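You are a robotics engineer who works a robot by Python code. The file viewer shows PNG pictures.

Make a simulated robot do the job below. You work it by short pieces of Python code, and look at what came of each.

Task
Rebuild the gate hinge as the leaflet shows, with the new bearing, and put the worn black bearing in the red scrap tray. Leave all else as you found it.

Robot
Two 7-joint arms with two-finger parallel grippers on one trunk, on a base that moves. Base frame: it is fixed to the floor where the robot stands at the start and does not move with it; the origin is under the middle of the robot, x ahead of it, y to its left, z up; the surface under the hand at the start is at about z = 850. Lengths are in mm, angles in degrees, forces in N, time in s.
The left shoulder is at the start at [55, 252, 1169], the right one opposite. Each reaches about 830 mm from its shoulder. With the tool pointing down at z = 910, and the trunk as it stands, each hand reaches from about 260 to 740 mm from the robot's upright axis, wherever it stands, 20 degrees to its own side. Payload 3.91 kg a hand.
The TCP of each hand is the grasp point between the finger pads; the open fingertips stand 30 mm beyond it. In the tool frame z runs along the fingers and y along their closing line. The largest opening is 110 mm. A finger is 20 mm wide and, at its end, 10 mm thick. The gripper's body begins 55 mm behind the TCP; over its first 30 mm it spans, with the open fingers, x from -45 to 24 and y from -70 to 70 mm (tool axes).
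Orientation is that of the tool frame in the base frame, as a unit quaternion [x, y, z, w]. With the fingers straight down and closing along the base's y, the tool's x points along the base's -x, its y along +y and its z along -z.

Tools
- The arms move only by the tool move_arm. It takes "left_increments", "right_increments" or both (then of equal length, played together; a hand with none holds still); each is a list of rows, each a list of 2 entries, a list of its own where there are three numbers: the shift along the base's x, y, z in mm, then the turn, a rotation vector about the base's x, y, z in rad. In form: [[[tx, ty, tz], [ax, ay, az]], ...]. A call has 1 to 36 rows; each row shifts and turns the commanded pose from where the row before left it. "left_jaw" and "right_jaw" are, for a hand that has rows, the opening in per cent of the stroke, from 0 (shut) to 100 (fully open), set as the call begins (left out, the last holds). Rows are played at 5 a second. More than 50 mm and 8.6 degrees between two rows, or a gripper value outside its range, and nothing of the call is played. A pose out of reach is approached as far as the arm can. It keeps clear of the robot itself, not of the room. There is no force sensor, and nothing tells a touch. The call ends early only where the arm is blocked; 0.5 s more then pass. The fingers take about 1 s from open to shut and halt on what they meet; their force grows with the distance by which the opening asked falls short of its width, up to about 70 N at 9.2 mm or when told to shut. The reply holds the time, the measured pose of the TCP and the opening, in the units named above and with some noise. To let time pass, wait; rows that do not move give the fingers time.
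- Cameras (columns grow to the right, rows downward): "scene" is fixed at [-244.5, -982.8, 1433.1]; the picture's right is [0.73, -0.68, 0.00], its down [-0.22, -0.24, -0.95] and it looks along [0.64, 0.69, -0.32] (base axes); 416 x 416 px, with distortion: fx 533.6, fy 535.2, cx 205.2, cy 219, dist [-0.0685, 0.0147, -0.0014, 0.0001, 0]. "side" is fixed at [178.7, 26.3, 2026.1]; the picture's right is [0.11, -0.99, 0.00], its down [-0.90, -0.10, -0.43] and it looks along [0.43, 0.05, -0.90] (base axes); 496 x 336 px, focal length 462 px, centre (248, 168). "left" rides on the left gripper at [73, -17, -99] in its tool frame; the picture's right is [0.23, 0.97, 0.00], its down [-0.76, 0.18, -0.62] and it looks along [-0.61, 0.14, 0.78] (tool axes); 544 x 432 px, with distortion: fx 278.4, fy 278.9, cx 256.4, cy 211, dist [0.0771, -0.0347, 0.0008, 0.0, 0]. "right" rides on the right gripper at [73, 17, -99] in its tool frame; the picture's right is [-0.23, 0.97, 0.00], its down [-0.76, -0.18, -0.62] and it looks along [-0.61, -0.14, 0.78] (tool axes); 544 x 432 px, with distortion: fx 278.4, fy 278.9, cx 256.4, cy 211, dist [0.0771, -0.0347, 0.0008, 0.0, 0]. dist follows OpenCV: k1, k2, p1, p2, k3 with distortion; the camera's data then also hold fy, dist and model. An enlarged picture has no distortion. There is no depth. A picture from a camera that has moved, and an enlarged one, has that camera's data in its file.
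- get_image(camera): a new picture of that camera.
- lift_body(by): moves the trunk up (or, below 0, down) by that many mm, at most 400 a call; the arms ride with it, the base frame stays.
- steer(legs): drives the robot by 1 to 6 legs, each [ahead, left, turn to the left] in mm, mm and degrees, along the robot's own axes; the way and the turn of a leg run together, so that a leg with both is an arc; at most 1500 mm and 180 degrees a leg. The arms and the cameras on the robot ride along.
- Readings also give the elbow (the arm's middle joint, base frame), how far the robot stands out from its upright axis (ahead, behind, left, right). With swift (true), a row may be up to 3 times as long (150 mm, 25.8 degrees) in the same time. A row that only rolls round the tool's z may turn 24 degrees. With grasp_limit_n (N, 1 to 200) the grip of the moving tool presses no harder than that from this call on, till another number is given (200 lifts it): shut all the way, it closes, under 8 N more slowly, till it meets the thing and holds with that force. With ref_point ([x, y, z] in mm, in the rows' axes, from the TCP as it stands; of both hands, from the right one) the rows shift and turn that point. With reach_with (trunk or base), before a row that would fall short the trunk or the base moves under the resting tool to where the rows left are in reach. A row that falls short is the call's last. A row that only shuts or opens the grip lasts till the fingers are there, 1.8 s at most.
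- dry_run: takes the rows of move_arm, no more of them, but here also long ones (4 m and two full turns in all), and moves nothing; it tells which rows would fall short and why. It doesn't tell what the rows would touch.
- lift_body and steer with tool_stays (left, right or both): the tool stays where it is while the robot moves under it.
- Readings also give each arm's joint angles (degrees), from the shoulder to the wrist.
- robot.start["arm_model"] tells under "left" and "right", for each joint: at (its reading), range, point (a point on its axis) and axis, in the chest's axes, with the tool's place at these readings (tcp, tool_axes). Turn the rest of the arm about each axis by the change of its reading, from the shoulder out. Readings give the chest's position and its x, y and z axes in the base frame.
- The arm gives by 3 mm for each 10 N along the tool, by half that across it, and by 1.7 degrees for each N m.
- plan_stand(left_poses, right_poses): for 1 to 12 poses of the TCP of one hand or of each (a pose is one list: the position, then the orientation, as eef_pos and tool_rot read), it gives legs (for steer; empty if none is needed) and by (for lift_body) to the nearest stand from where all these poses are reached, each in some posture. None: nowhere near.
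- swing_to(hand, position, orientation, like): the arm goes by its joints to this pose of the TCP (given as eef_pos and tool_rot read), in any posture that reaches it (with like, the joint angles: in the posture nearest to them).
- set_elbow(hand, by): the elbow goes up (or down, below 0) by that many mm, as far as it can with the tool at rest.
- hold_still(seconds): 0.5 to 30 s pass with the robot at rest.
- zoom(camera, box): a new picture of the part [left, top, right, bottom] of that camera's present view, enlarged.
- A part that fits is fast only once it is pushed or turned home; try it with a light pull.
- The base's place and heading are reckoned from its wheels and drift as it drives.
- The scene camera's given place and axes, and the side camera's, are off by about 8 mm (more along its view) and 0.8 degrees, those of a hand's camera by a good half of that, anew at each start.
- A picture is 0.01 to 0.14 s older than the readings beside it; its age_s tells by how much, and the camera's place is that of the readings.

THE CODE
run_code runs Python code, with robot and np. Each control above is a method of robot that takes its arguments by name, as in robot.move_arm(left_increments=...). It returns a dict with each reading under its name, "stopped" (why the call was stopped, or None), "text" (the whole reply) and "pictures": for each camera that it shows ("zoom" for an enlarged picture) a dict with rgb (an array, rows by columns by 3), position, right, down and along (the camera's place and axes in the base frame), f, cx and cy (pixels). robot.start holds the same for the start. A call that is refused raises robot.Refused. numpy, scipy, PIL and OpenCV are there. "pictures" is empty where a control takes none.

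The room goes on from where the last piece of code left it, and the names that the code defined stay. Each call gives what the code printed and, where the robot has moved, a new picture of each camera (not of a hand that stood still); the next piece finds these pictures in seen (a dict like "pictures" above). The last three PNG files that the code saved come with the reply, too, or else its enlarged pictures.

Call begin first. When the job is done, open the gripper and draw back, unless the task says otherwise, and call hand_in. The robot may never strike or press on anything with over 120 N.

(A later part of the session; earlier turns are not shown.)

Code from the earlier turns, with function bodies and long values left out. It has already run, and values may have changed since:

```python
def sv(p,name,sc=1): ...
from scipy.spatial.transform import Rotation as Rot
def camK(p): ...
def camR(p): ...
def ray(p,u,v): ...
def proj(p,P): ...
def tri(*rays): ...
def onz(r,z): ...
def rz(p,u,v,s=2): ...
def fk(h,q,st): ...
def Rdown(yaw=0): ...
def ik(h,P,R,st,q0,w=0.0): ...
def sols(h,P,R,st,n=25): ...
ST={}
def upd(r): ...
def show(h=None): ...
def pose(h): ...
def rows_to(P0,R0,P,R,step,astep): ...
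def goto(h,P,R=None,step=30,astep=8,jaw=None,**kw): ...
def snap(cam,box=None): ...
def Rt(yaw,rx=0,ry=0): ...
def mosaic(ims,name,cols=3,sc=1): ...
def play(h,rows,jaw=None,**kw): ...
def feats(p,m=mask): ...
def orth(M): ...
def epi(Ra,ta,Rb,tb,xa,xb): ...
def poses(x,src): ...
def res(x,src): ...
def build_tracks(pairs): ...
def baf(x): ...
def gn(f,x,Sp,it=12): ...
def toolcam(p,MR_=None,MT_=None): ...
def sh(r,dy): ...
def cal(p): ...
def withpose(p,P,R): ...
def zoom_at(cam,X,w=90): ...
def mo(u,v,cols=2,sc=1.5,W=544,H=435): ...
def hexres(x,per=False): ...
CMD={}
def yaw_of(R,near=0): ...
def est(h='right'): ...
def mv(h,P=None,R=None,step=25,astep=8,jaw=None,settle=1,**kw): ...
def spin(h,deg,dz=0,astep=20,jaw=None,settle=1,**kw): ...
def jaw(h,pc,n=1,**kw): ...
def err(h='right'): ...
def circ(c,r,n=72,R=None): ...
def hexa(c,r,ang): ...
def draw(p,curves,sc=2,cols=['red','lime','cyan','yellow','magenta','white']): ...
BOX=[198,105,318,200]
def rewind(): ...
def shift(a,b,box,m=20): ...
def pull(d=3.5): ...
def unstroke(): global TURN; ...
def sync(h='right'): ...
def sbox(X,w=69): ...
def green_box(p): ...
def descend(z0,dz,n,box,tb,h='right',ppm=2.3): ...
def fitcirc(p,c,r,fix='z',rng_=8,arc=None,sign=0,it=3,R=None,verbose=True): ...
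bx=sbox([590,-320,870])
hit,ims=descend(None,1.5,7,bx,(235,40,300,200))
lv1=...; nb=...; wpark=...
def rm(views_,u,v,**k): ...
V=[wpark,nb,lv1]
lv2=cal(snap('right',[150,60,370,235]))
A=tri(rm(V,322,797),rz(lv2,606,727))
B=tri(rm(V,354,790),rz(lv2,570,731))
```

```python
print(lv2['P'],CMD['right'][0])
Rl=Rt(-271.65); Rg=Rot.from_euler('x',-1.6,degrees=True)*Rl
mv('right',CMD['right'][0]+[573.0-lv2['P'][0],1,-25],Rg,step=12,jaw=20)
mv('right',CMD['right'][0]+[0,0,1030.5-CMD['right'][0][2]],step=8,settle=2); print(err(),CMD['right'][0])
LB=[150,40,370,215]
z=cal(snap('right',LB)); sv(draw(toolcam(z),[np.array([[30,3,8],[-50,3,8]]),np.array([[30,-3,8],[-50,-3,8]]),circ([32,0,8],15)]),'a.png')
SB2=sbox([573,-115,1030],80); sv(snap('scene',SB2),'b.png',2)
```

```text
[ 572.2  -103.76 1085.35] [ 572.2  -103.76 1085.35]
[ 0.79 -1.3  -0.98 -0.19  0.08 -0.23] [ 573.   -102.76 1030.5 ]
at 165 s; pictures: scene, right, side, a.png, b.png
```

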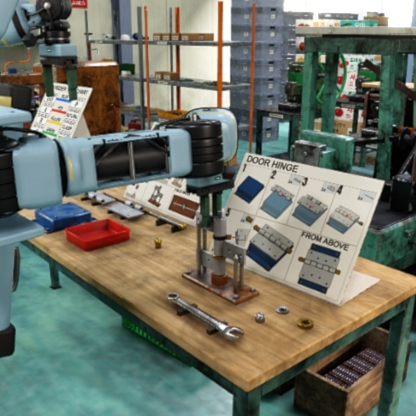

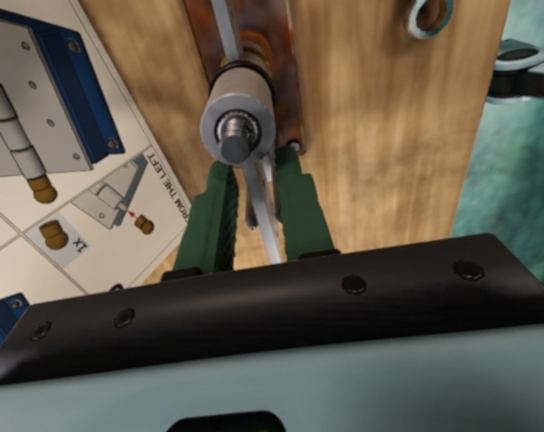

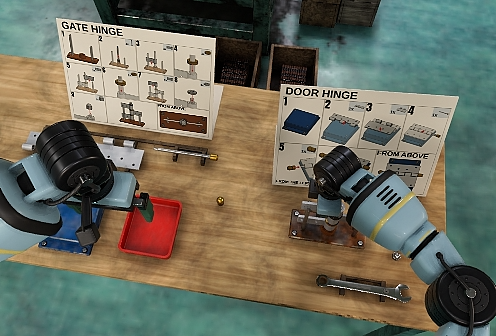

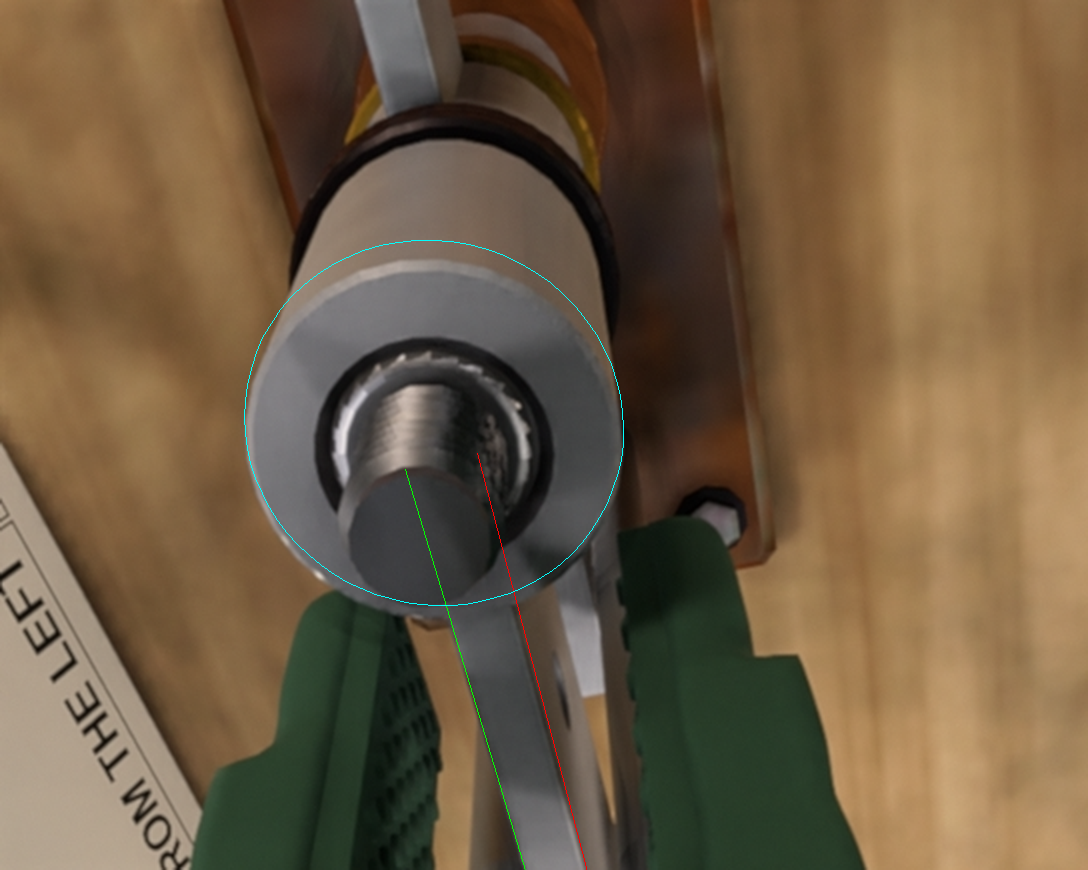

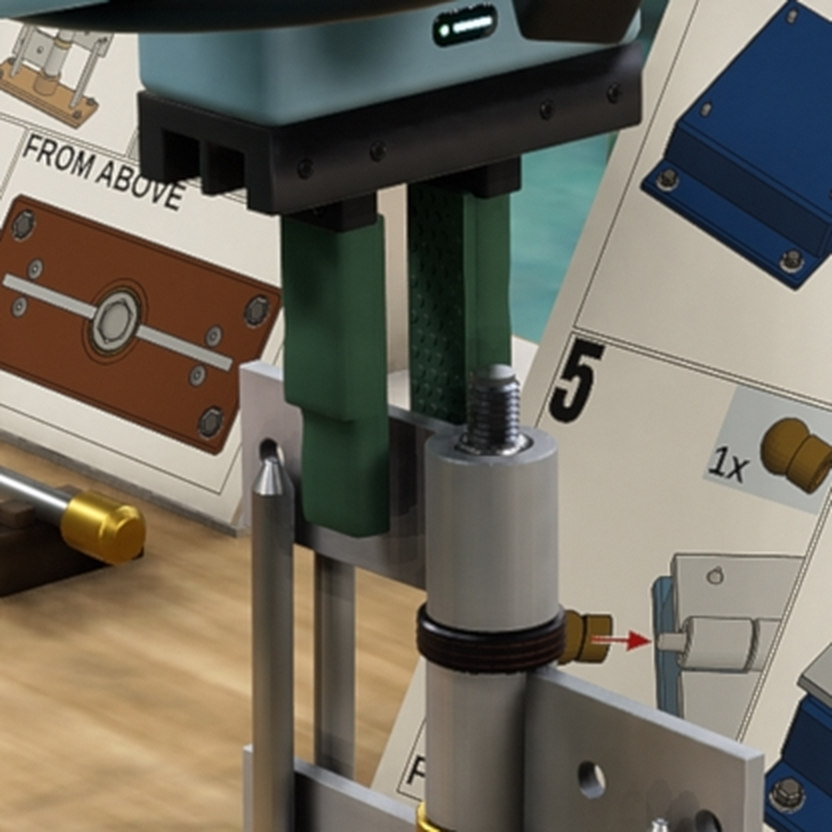

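```python
jaw('right',0,2,grasp_limit_n=60); print(ST['right_width'],est()[0]); LG=est()
ims=[snap('scene',SB2)]; hs=[cal(snap('right',LB))]
K=np.array([573,-135,1003.]);dR=Rot.from_euler('x',1.6,degrees=True)
mv('right',K+dR.apply(CMD['right'][0]-K)+[0,0,1.5],Rl,astep=.6,settle=1); print(err())
ims.append(snap('scene',SB2))
mv('right',CMD['right'][0]+[0,0,10],step=2,settle=2); print(err(),ST['right_width'])
ims.append(snap('scene',SB2)); hs.append(cal(snap('right',LB)))
mosaic(ims,'a.png',3,1.3); mosaic(hs,'b.png',2,1.5)
```

```text
5.3 [ 573.83 -104.15 1029.53]
[ 0.86 -1.06 -1.62 -0.05  0.19 -0.13]
[ 1.56 -0.8  -1.83 -0.13  0.15 -0.17] 5.3
at 169 s; pictures: scene, right, side, a.png, b.png
```

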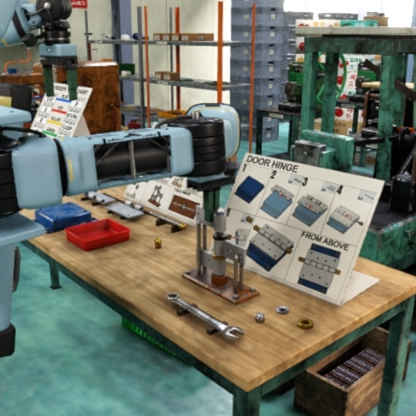

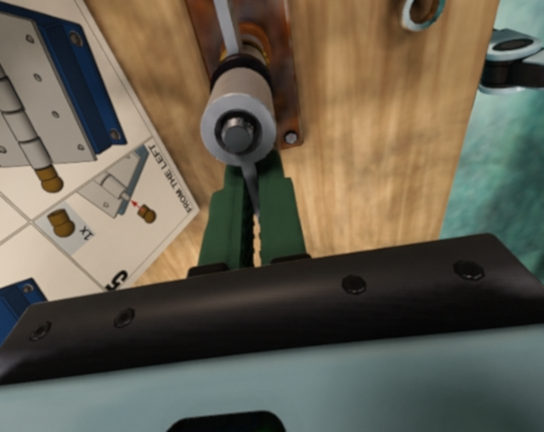

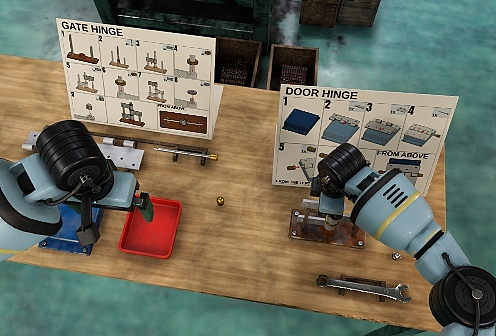

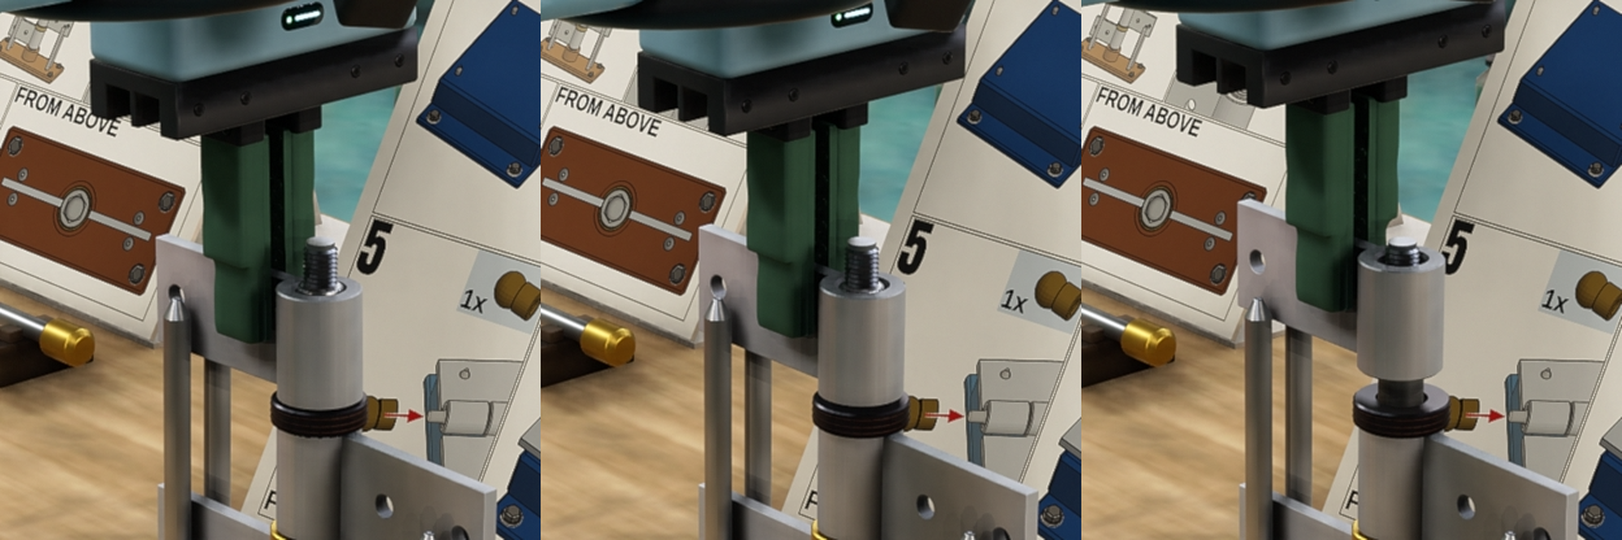

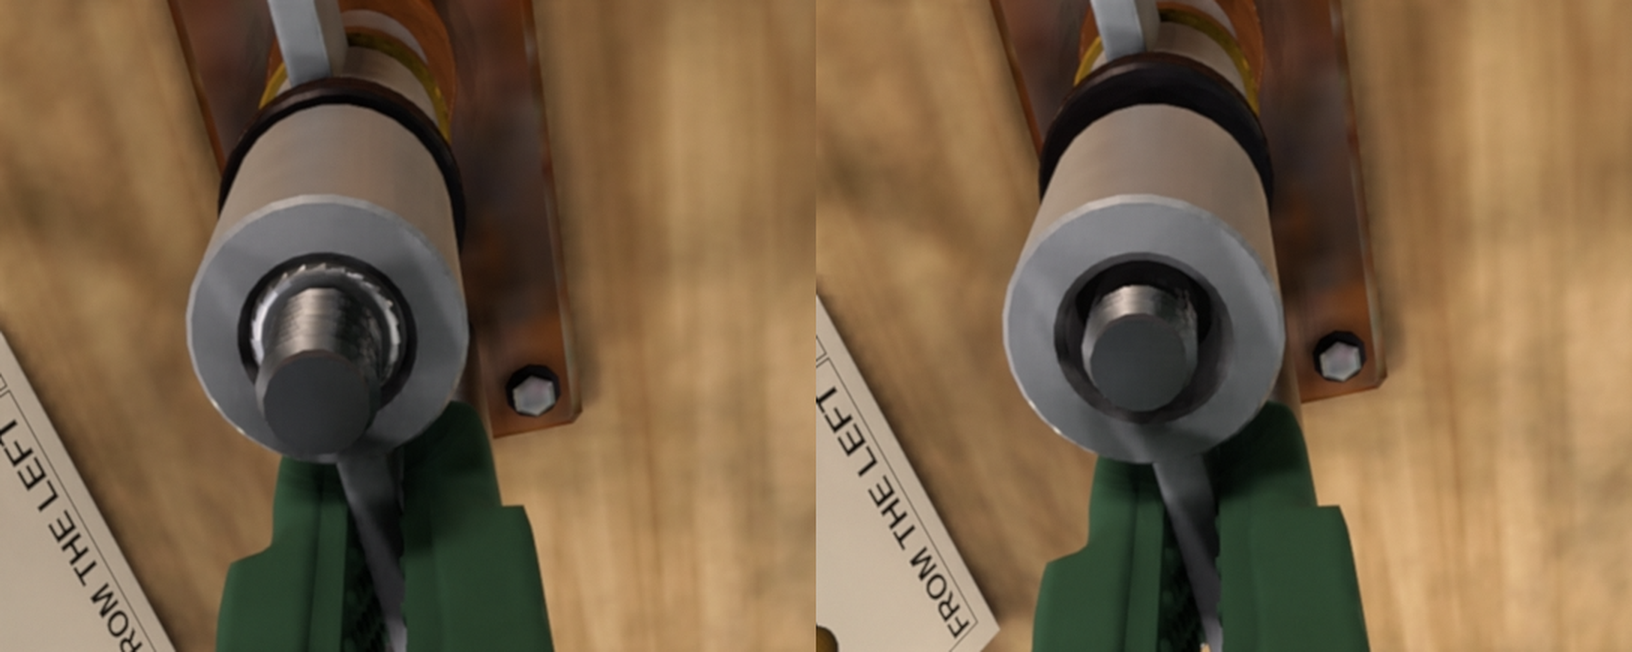

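```python
ims=[];LREF=[]
for d in [22,14,13]:
    mv('right',CMD['right'][0]+[0,0,d],step=3,settle=2); e=err(); print(CMD['right'][0],e,ST['right_width'])
    s_=snap('scene',SB2); h_=cal(snap('right',LB)); LREF.append((s_,h_)); ims.append(s_)
    print(shift(LREF[0][0],s_,(205,345,285,400)))
mosaic(ims,'a.png',3,1.3); mosaic([x[1] for x in LREF],'b.png',3,1)
```

```text
[ 573.   -103.54 1064.89] [ 1.28 -0.14 -0.98 -0.13  0.16 -0.12] 5.3
(array([ 0.01, -0.01]), 1.0)
[ 573.   -103.54 1078.89] [ 0.84 -0.07 -0.48 -0.06  0.11 -0.12] 5.3
(array([ 0.03, -0.  ]), 0.9987295269966125)
[ 573.   -103.54 1091.89] [ 1.69  0.09  0.6  -0.11  0.16 -0.16] 5.3
(array([ 0.03, -0.  ]), 0.9981417059898376)
at 174 s; pictures: scene, right, side, a.png, b.png
```

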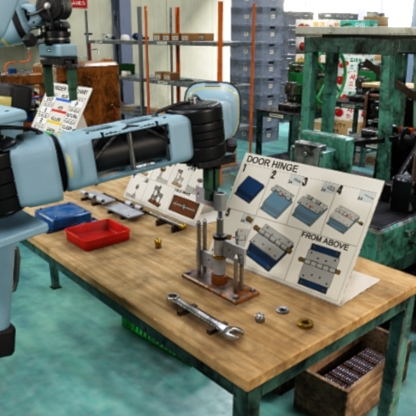

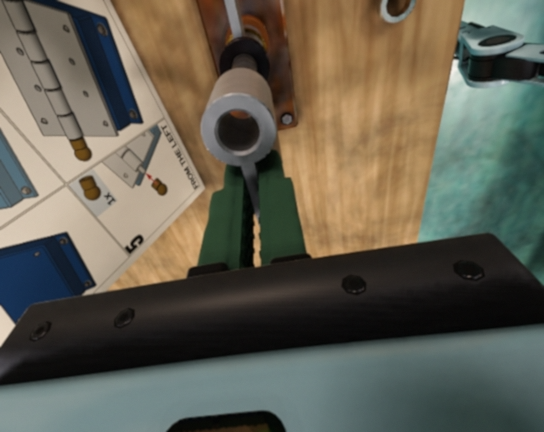

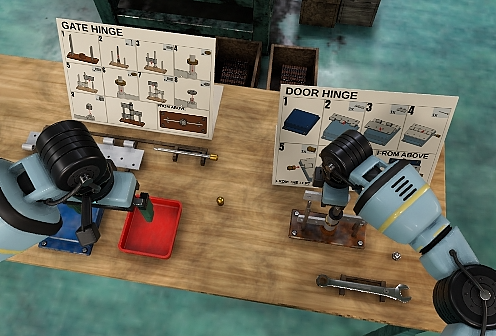

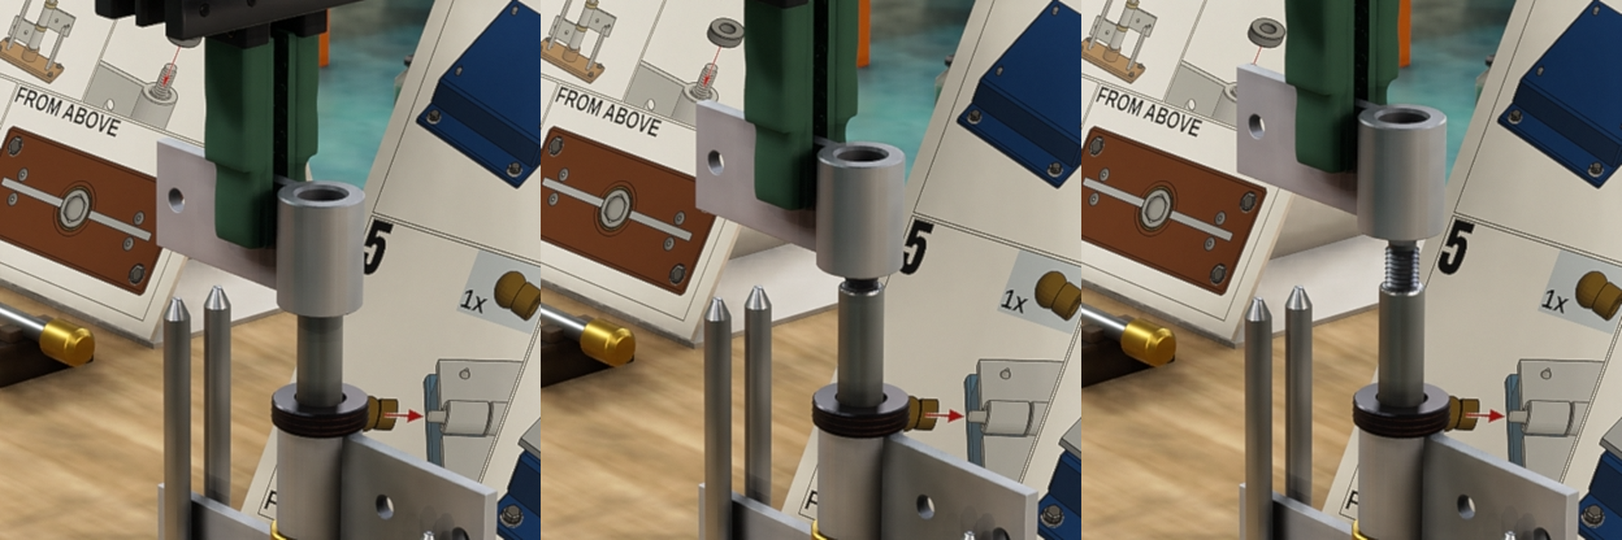

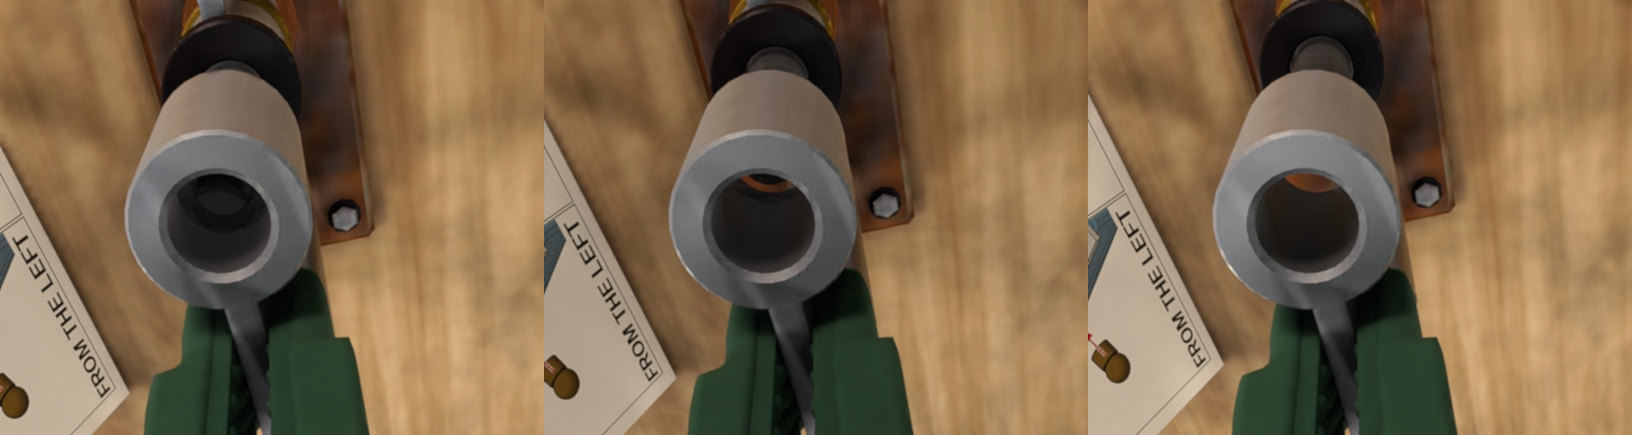

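```python
mv('right',CMD['right'][0]+[0,0,10],step=3,settle=2); LREF.append((snap('scene',SB2),cal(snap('right',LB))))
mv('right',CMD['right'][0]+[0,0,20],step=8)
mv('right',[520,-60,1122],Rt(-225)); r=mv('right',[490,40,1122],Rt(-180)); show('right')
mv('right',[490,40,1000],step=25); print(sync())
mv('right',[490,40,912],step=15,settle=2); print(sync()); show('right')
bx=sbox([500,40,885],80); p=snap('scene',bx); sv(p,'a.png',2)
```

```text
right [490.6, 40.2, 1122.8] [1.0, 0.002, 0.001, 0.0] w 5.3 [107.7, 1.8, -88.4, 69.2, -84.3, 94.0, 67.5]
chest [-2.9, 1.4, 1250.3] [0.9822, 0.0, -0.1879] t 180.1 [2.5, -2.5, 0.0]
[ 1.16 -1.26 -1.42 -0.03 -0.11  0.2 ]
[-1.66  0.04  0.7  -0.   -0.1   0.2 ]
right [488.8, 40.3, 912.5] [1.0, 0.002, 0.001, 0.0] w 5.3 [89.4, -0.1, -99.2, 64.6, -96.7, 76.9, 66.3]
chest [-2.9, 1.2, 1250.3] [0.9822, 0.0, -0.1878] t 183.2 [2.5, -2.5, 0.0]
at 183 s; pictures: scene, right, side, a.png
```

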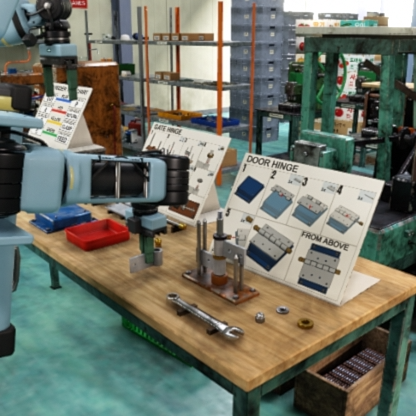

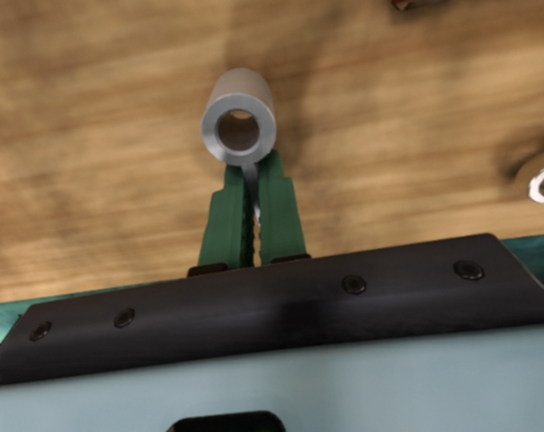

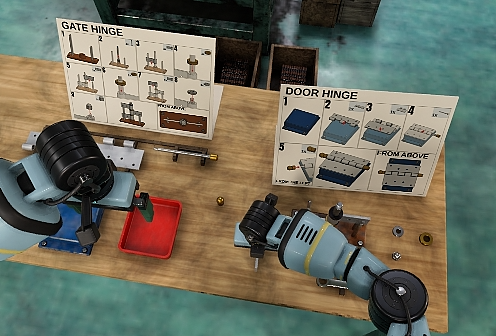

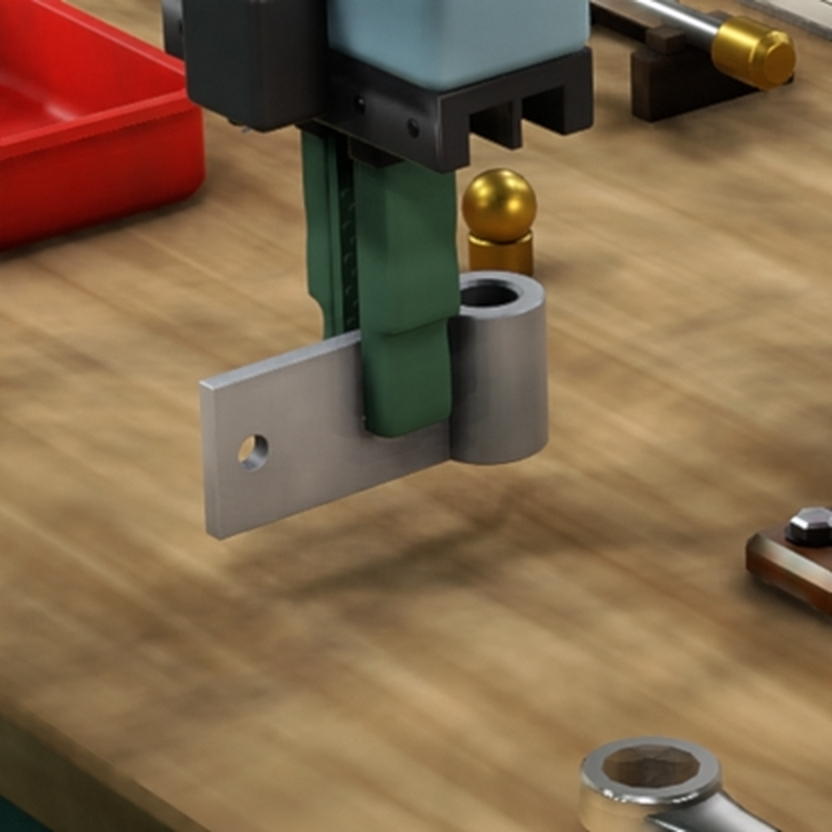

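```python
mv('right',CMD['right'][0]-[0,0,8],step=4,settle=2)
bx=sbox([500,40,885],69)
hit,ims=descend(None,2,8,bx,(165,60,260,220),ppm=2.1)
sv(ims[-1],'a.png',2)
if hit:
    mv('right',CMD['right'][0]+[0,0,1.0]); LPOS=est()[0]; print(LPOS)
    l0=cal(snap('right',LB))
    jaw('right',20,2); lpark=cal(snap('right',LB)); mosaic([l0,lpark],'b.png',2,1.5); sv(snap('scene',bx),'a.png',2)
```

```text
cmd 902.7 px [1.25 4.65] 0.92 est z 902.7 [1.15 0.71] [ 0.01 -0.12  0.11] 5.3
cmd 900.7 px [0.   4.33] 0.927 est z 901.4 [1.64 1.57] [ 0.03 -0.06  0.19] 5.3
cmd 898.7 px [0.11 3.93] 0.944 est z 899.2 [1.96 1.34] [-0.   -0.1   0.17] 5.3
cmd 896.7 px [0.87 3.63] 0.938 est z 897.5 [1.62 0.61] [ 0.05 -0.11  0.13] 5.3
cmd 894.7 px [0.1  1.87] 0.967 est z 896.5 [2.53 0.72] [ 0.02 -0.13  0.08] 5.3
cmd 892.7 px [-0.24  0.11] 0.993 est z 895.8 [2.65 0.55] [ 0.01 -0.35  0.11] 5.3
[490.93  40.63 895.78]
at 190 s; pictures: scene, right, side, b.png, a.png
```

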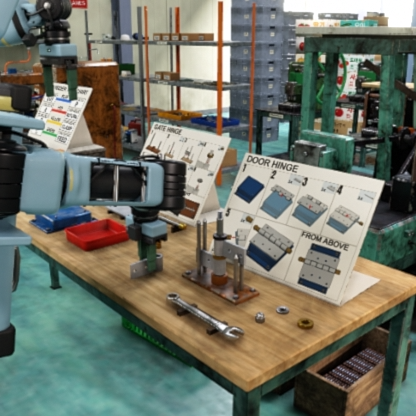

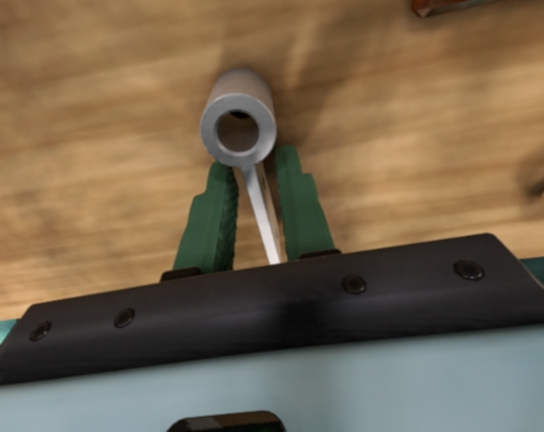

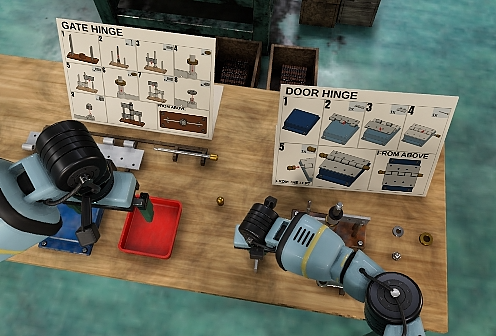

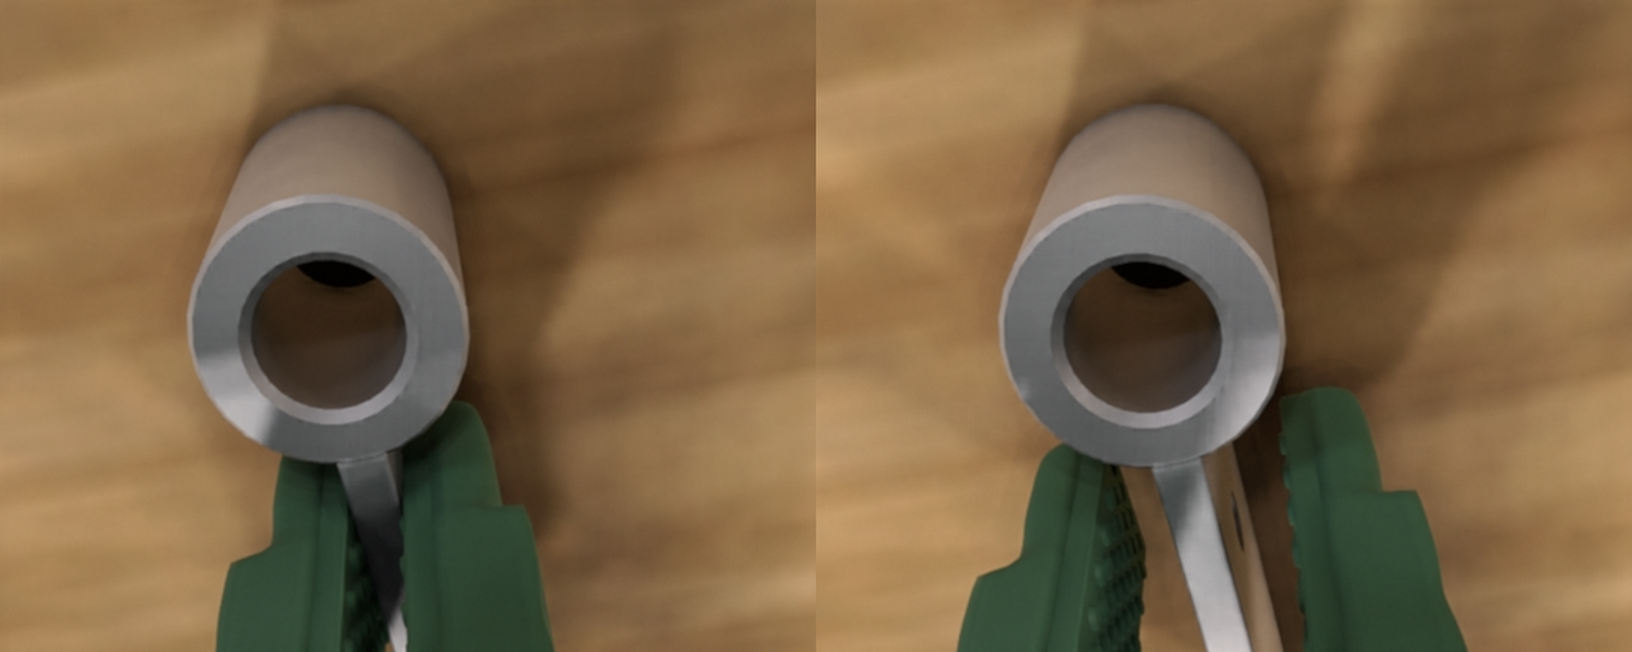

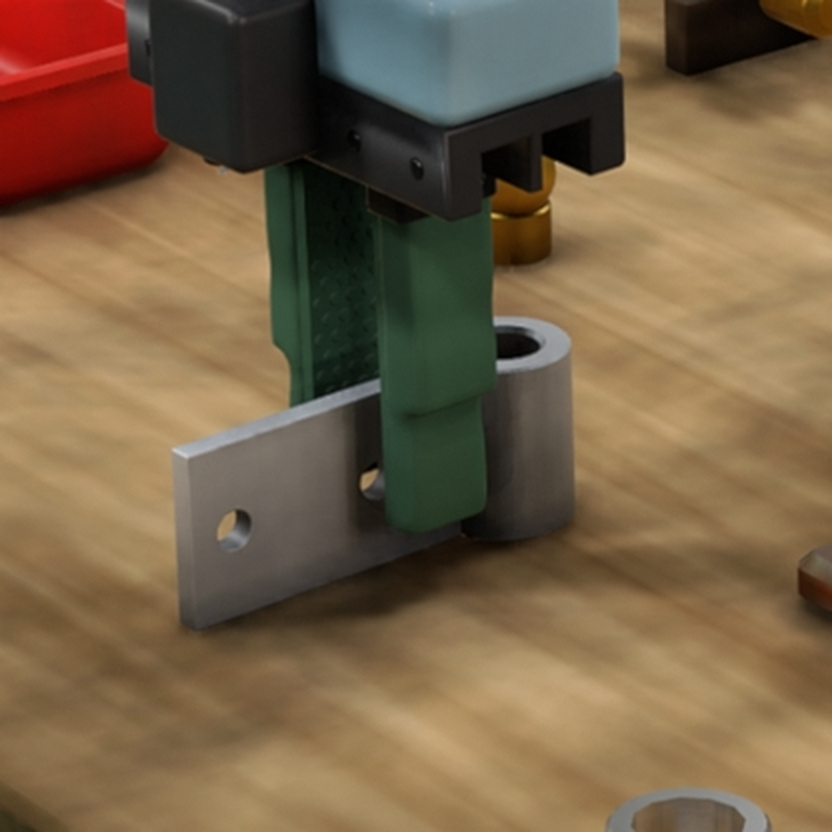

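```python
mv('right',CMD['right'][0]+[0,0,45],step=10)
mv('right',[490,40,1110],step=35)
mv('right',[573.3,-134.8,1100],Rt(-90),jaw=46); print(sync())
mv('right',[573.3,-134.8,1040],step=15,settle=2); print(sync())
mv('right',[573.3,-134.8,1012],step=8,settle=2); print(err())
BB=[180,110,340,238]
z=cal(snap('right',BB)); sv(draw(toolcam(z),[circ([0,0,1012-984.5],17)]),'a.png')
SB3=sbox([573,-135,1000],69); sv(snap('scene',SB3),'b.png',2)
```

```text
[-0.29  0.77  2.66  0.23  0.03  0.04]
[ 1.85  0.32 -0.35  0.18 -0.02 -0.09]
[ 0.29 -0.58 -1.07  0.22  0.03 -0.07]
at 198 s; pictures: scene, right, side, a.png, b.png
```

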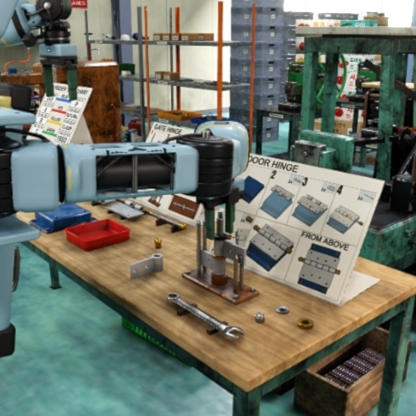

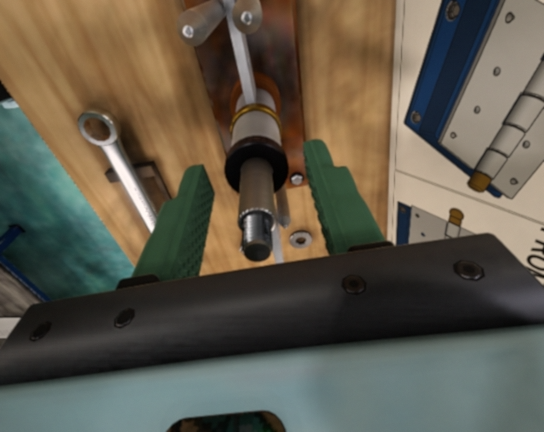

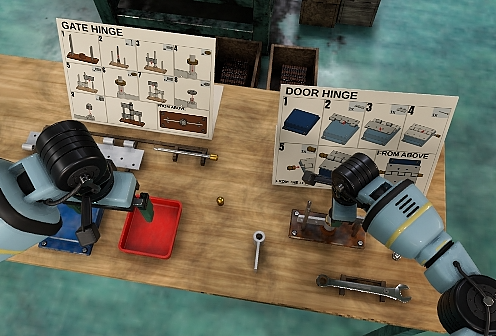

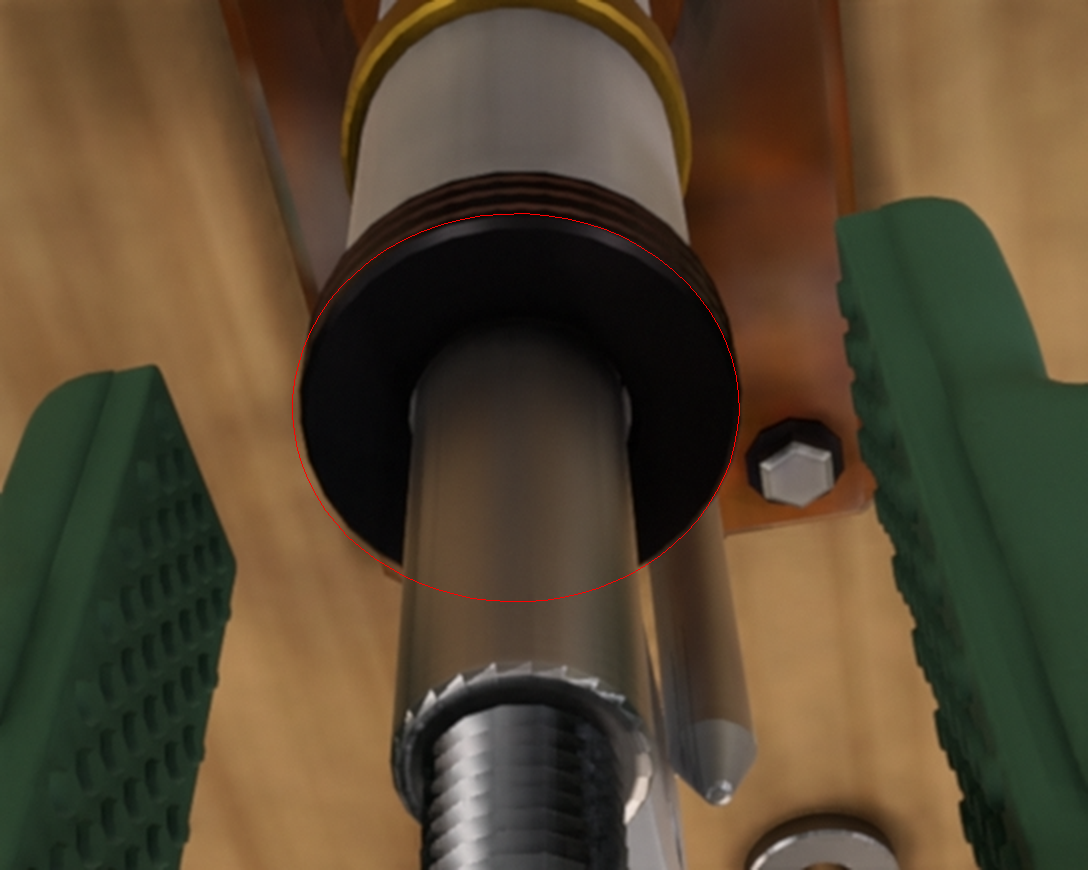

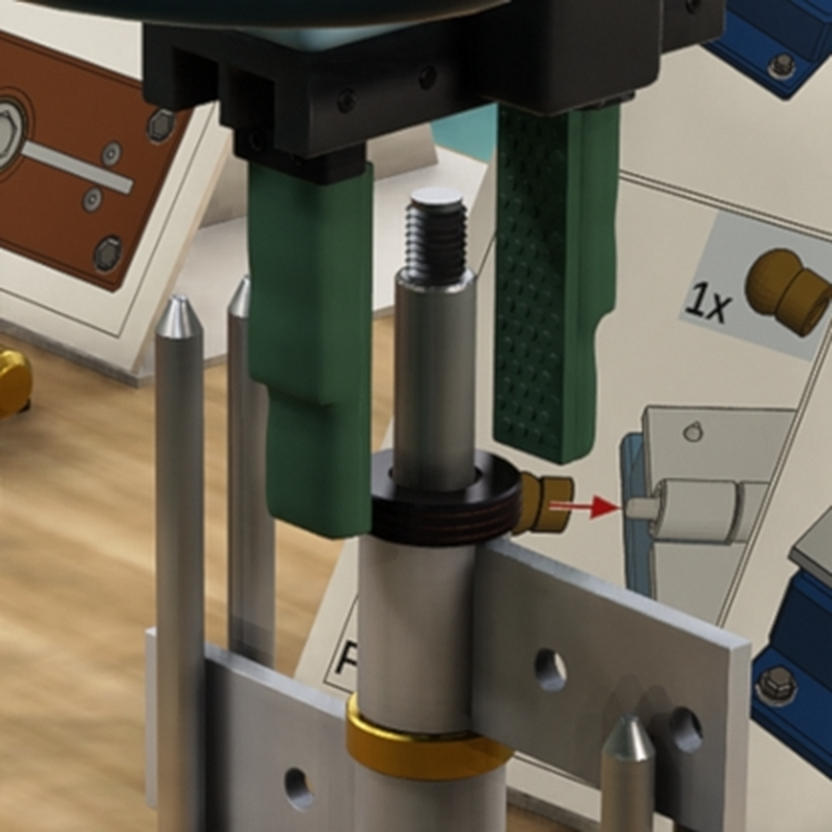

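```python
mv('right',CMD['right'][0]+[0.2,0,-4.3],step=3,settle=2)
jaw('right',0,2,grasp_limit_n=30); BG=est(); print(ST['right_width'],BG[0])
BREF=[(snap('scene',SB3),cal(snap('right',BB)))]
for d in [6,25,25,12]:
    mv('right',CMD['right'][0]+[0,0,d],step=3,settle=2); e=err(); print(CMD['right'][0],e,ST['right_width'])
    BREF.append((snap('scene',SB3),cal(snap('right',BB))))
    s,q=shift(BREF[0][0],BREF[-1][0],(170,335,265,395)); print(s,q)
    if abs(s[1])>2: break
mosaic([x[0] for x in BREF],'a.png',3,1.3); mosaic([x[1] for x in BREF],'b.png',3,1)
```

```text
33.1 [ 573.55 -136.27 1006.67]
[ 573.5 -134.8 1013.7] [-0.72 -2.22  0.29  0.21  0.04 -0.13] 33.1
[ 0.07 -0.05] 0.9966676235198975
[ 573.5 -134.8 1038.7] [-0.21 -0.44 -1.71  0.24  0.01 -0.04] 33.1
[-0.12 -0.18] 0.9909974336624146
[ 573.5 -134.8 1063.7] [-0.61 -0.54 -0.62  0.2  -0.01 -0.11] 33.1
[-0.05 -0.02] 0.9978244304656982
[ 573.5 -134.8 1075.7] [-0.47 -0.32 -0.33  0.22  0.03 -0.07] 33.1
[-0.04 -0.02] 0.998213529586792
at 208 s; pictures: scene, right, side, a.png, b.png
```

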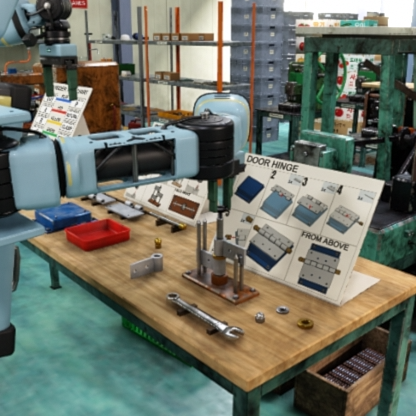

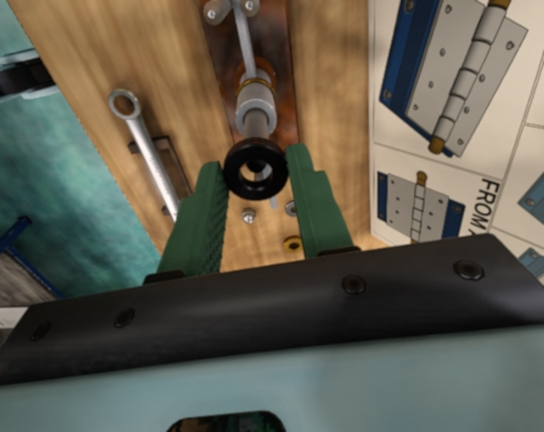

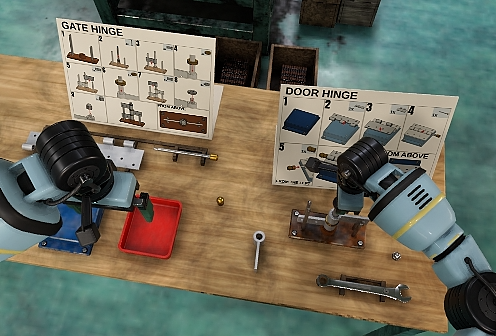

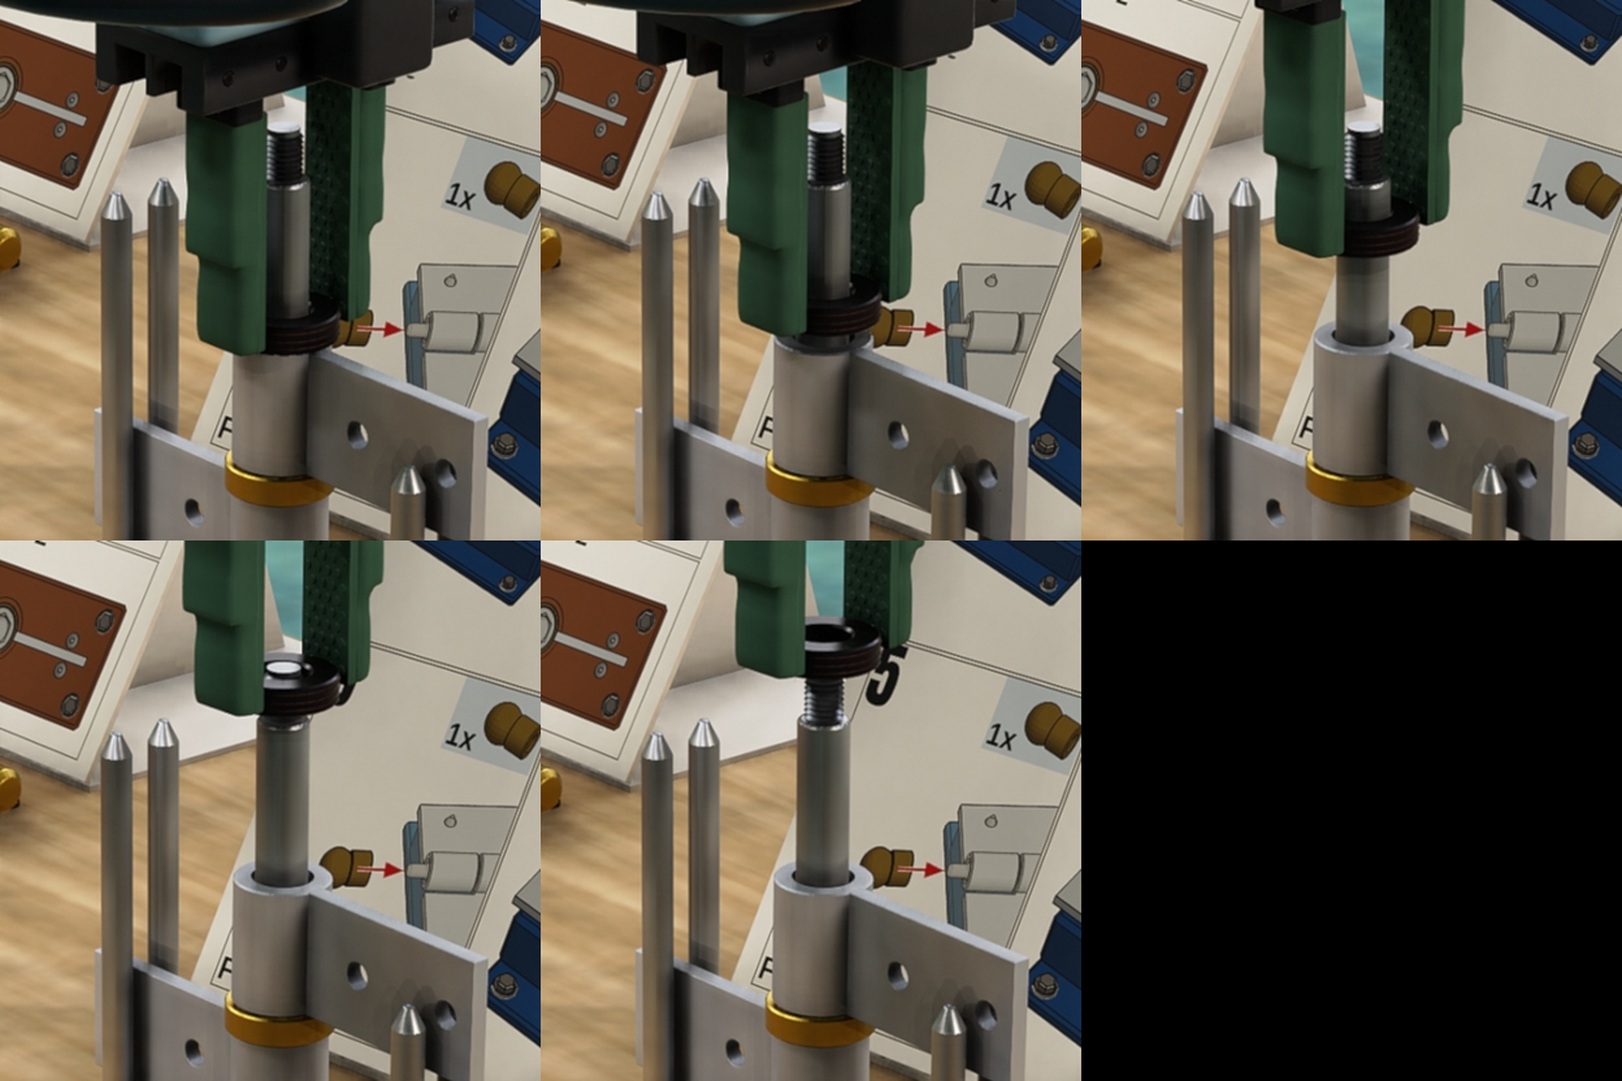

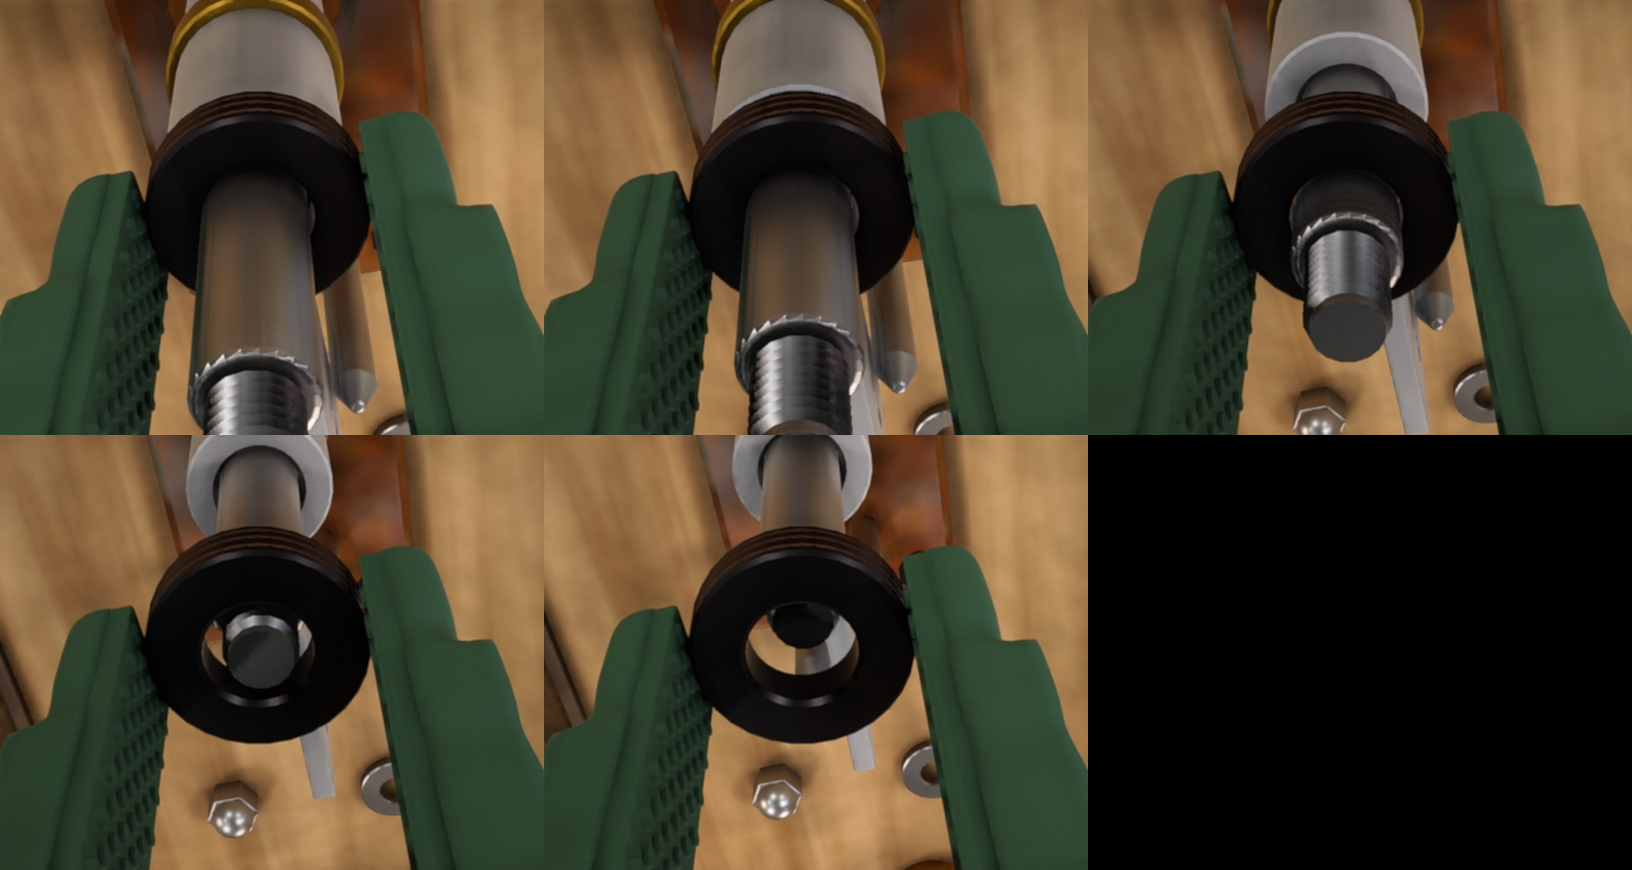

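```python
mv('right',CMD['right'][0]+[0,0,25],step=8)
mv('right',[440,20,1100]); mv('right',[430,60,1020]); r=mv('right',[430,130,980]); print(sync()); show('right')
mv('right',[430,130,890],step=15,settle=2); print(sync()); show('right')
bx=sbox([430,130,875],69); sv(snap('scene',bx),'a.png',2)
```

```text
[ 0.55 -1.9  -0.08  0.26  0.04 -0.08]
right [429.7, 127.4, 980.4] [0.708, 0.707, 0.001, -0.002] w 33.1 [94.4, -9.9, -95.6, 67.4, -94.2, 83.2, -12.0]
chest [-2.6, 0.7, 1249.9] [0.9819, 0.0, -0.1897] t 214.4 [2.5, -2.5, 0.0]
[-2.68  1.8  -0.8   0.2   0.03 -0.07]
right [426.7, 132.0, 890.0] [0.708, 0.707, 0.001, -0.002] w 33.1 [85.8, -13.0, -101.2, 59.3, -99.0, 75.8, -15.1]
chest [-2.6, 1.3, 1249.9] [0.9819, 0.0, -0.1896] t 216.1 [2.5, -2.5, 0.0]
at 216 s; pictures: scene, right, side, a.png
```

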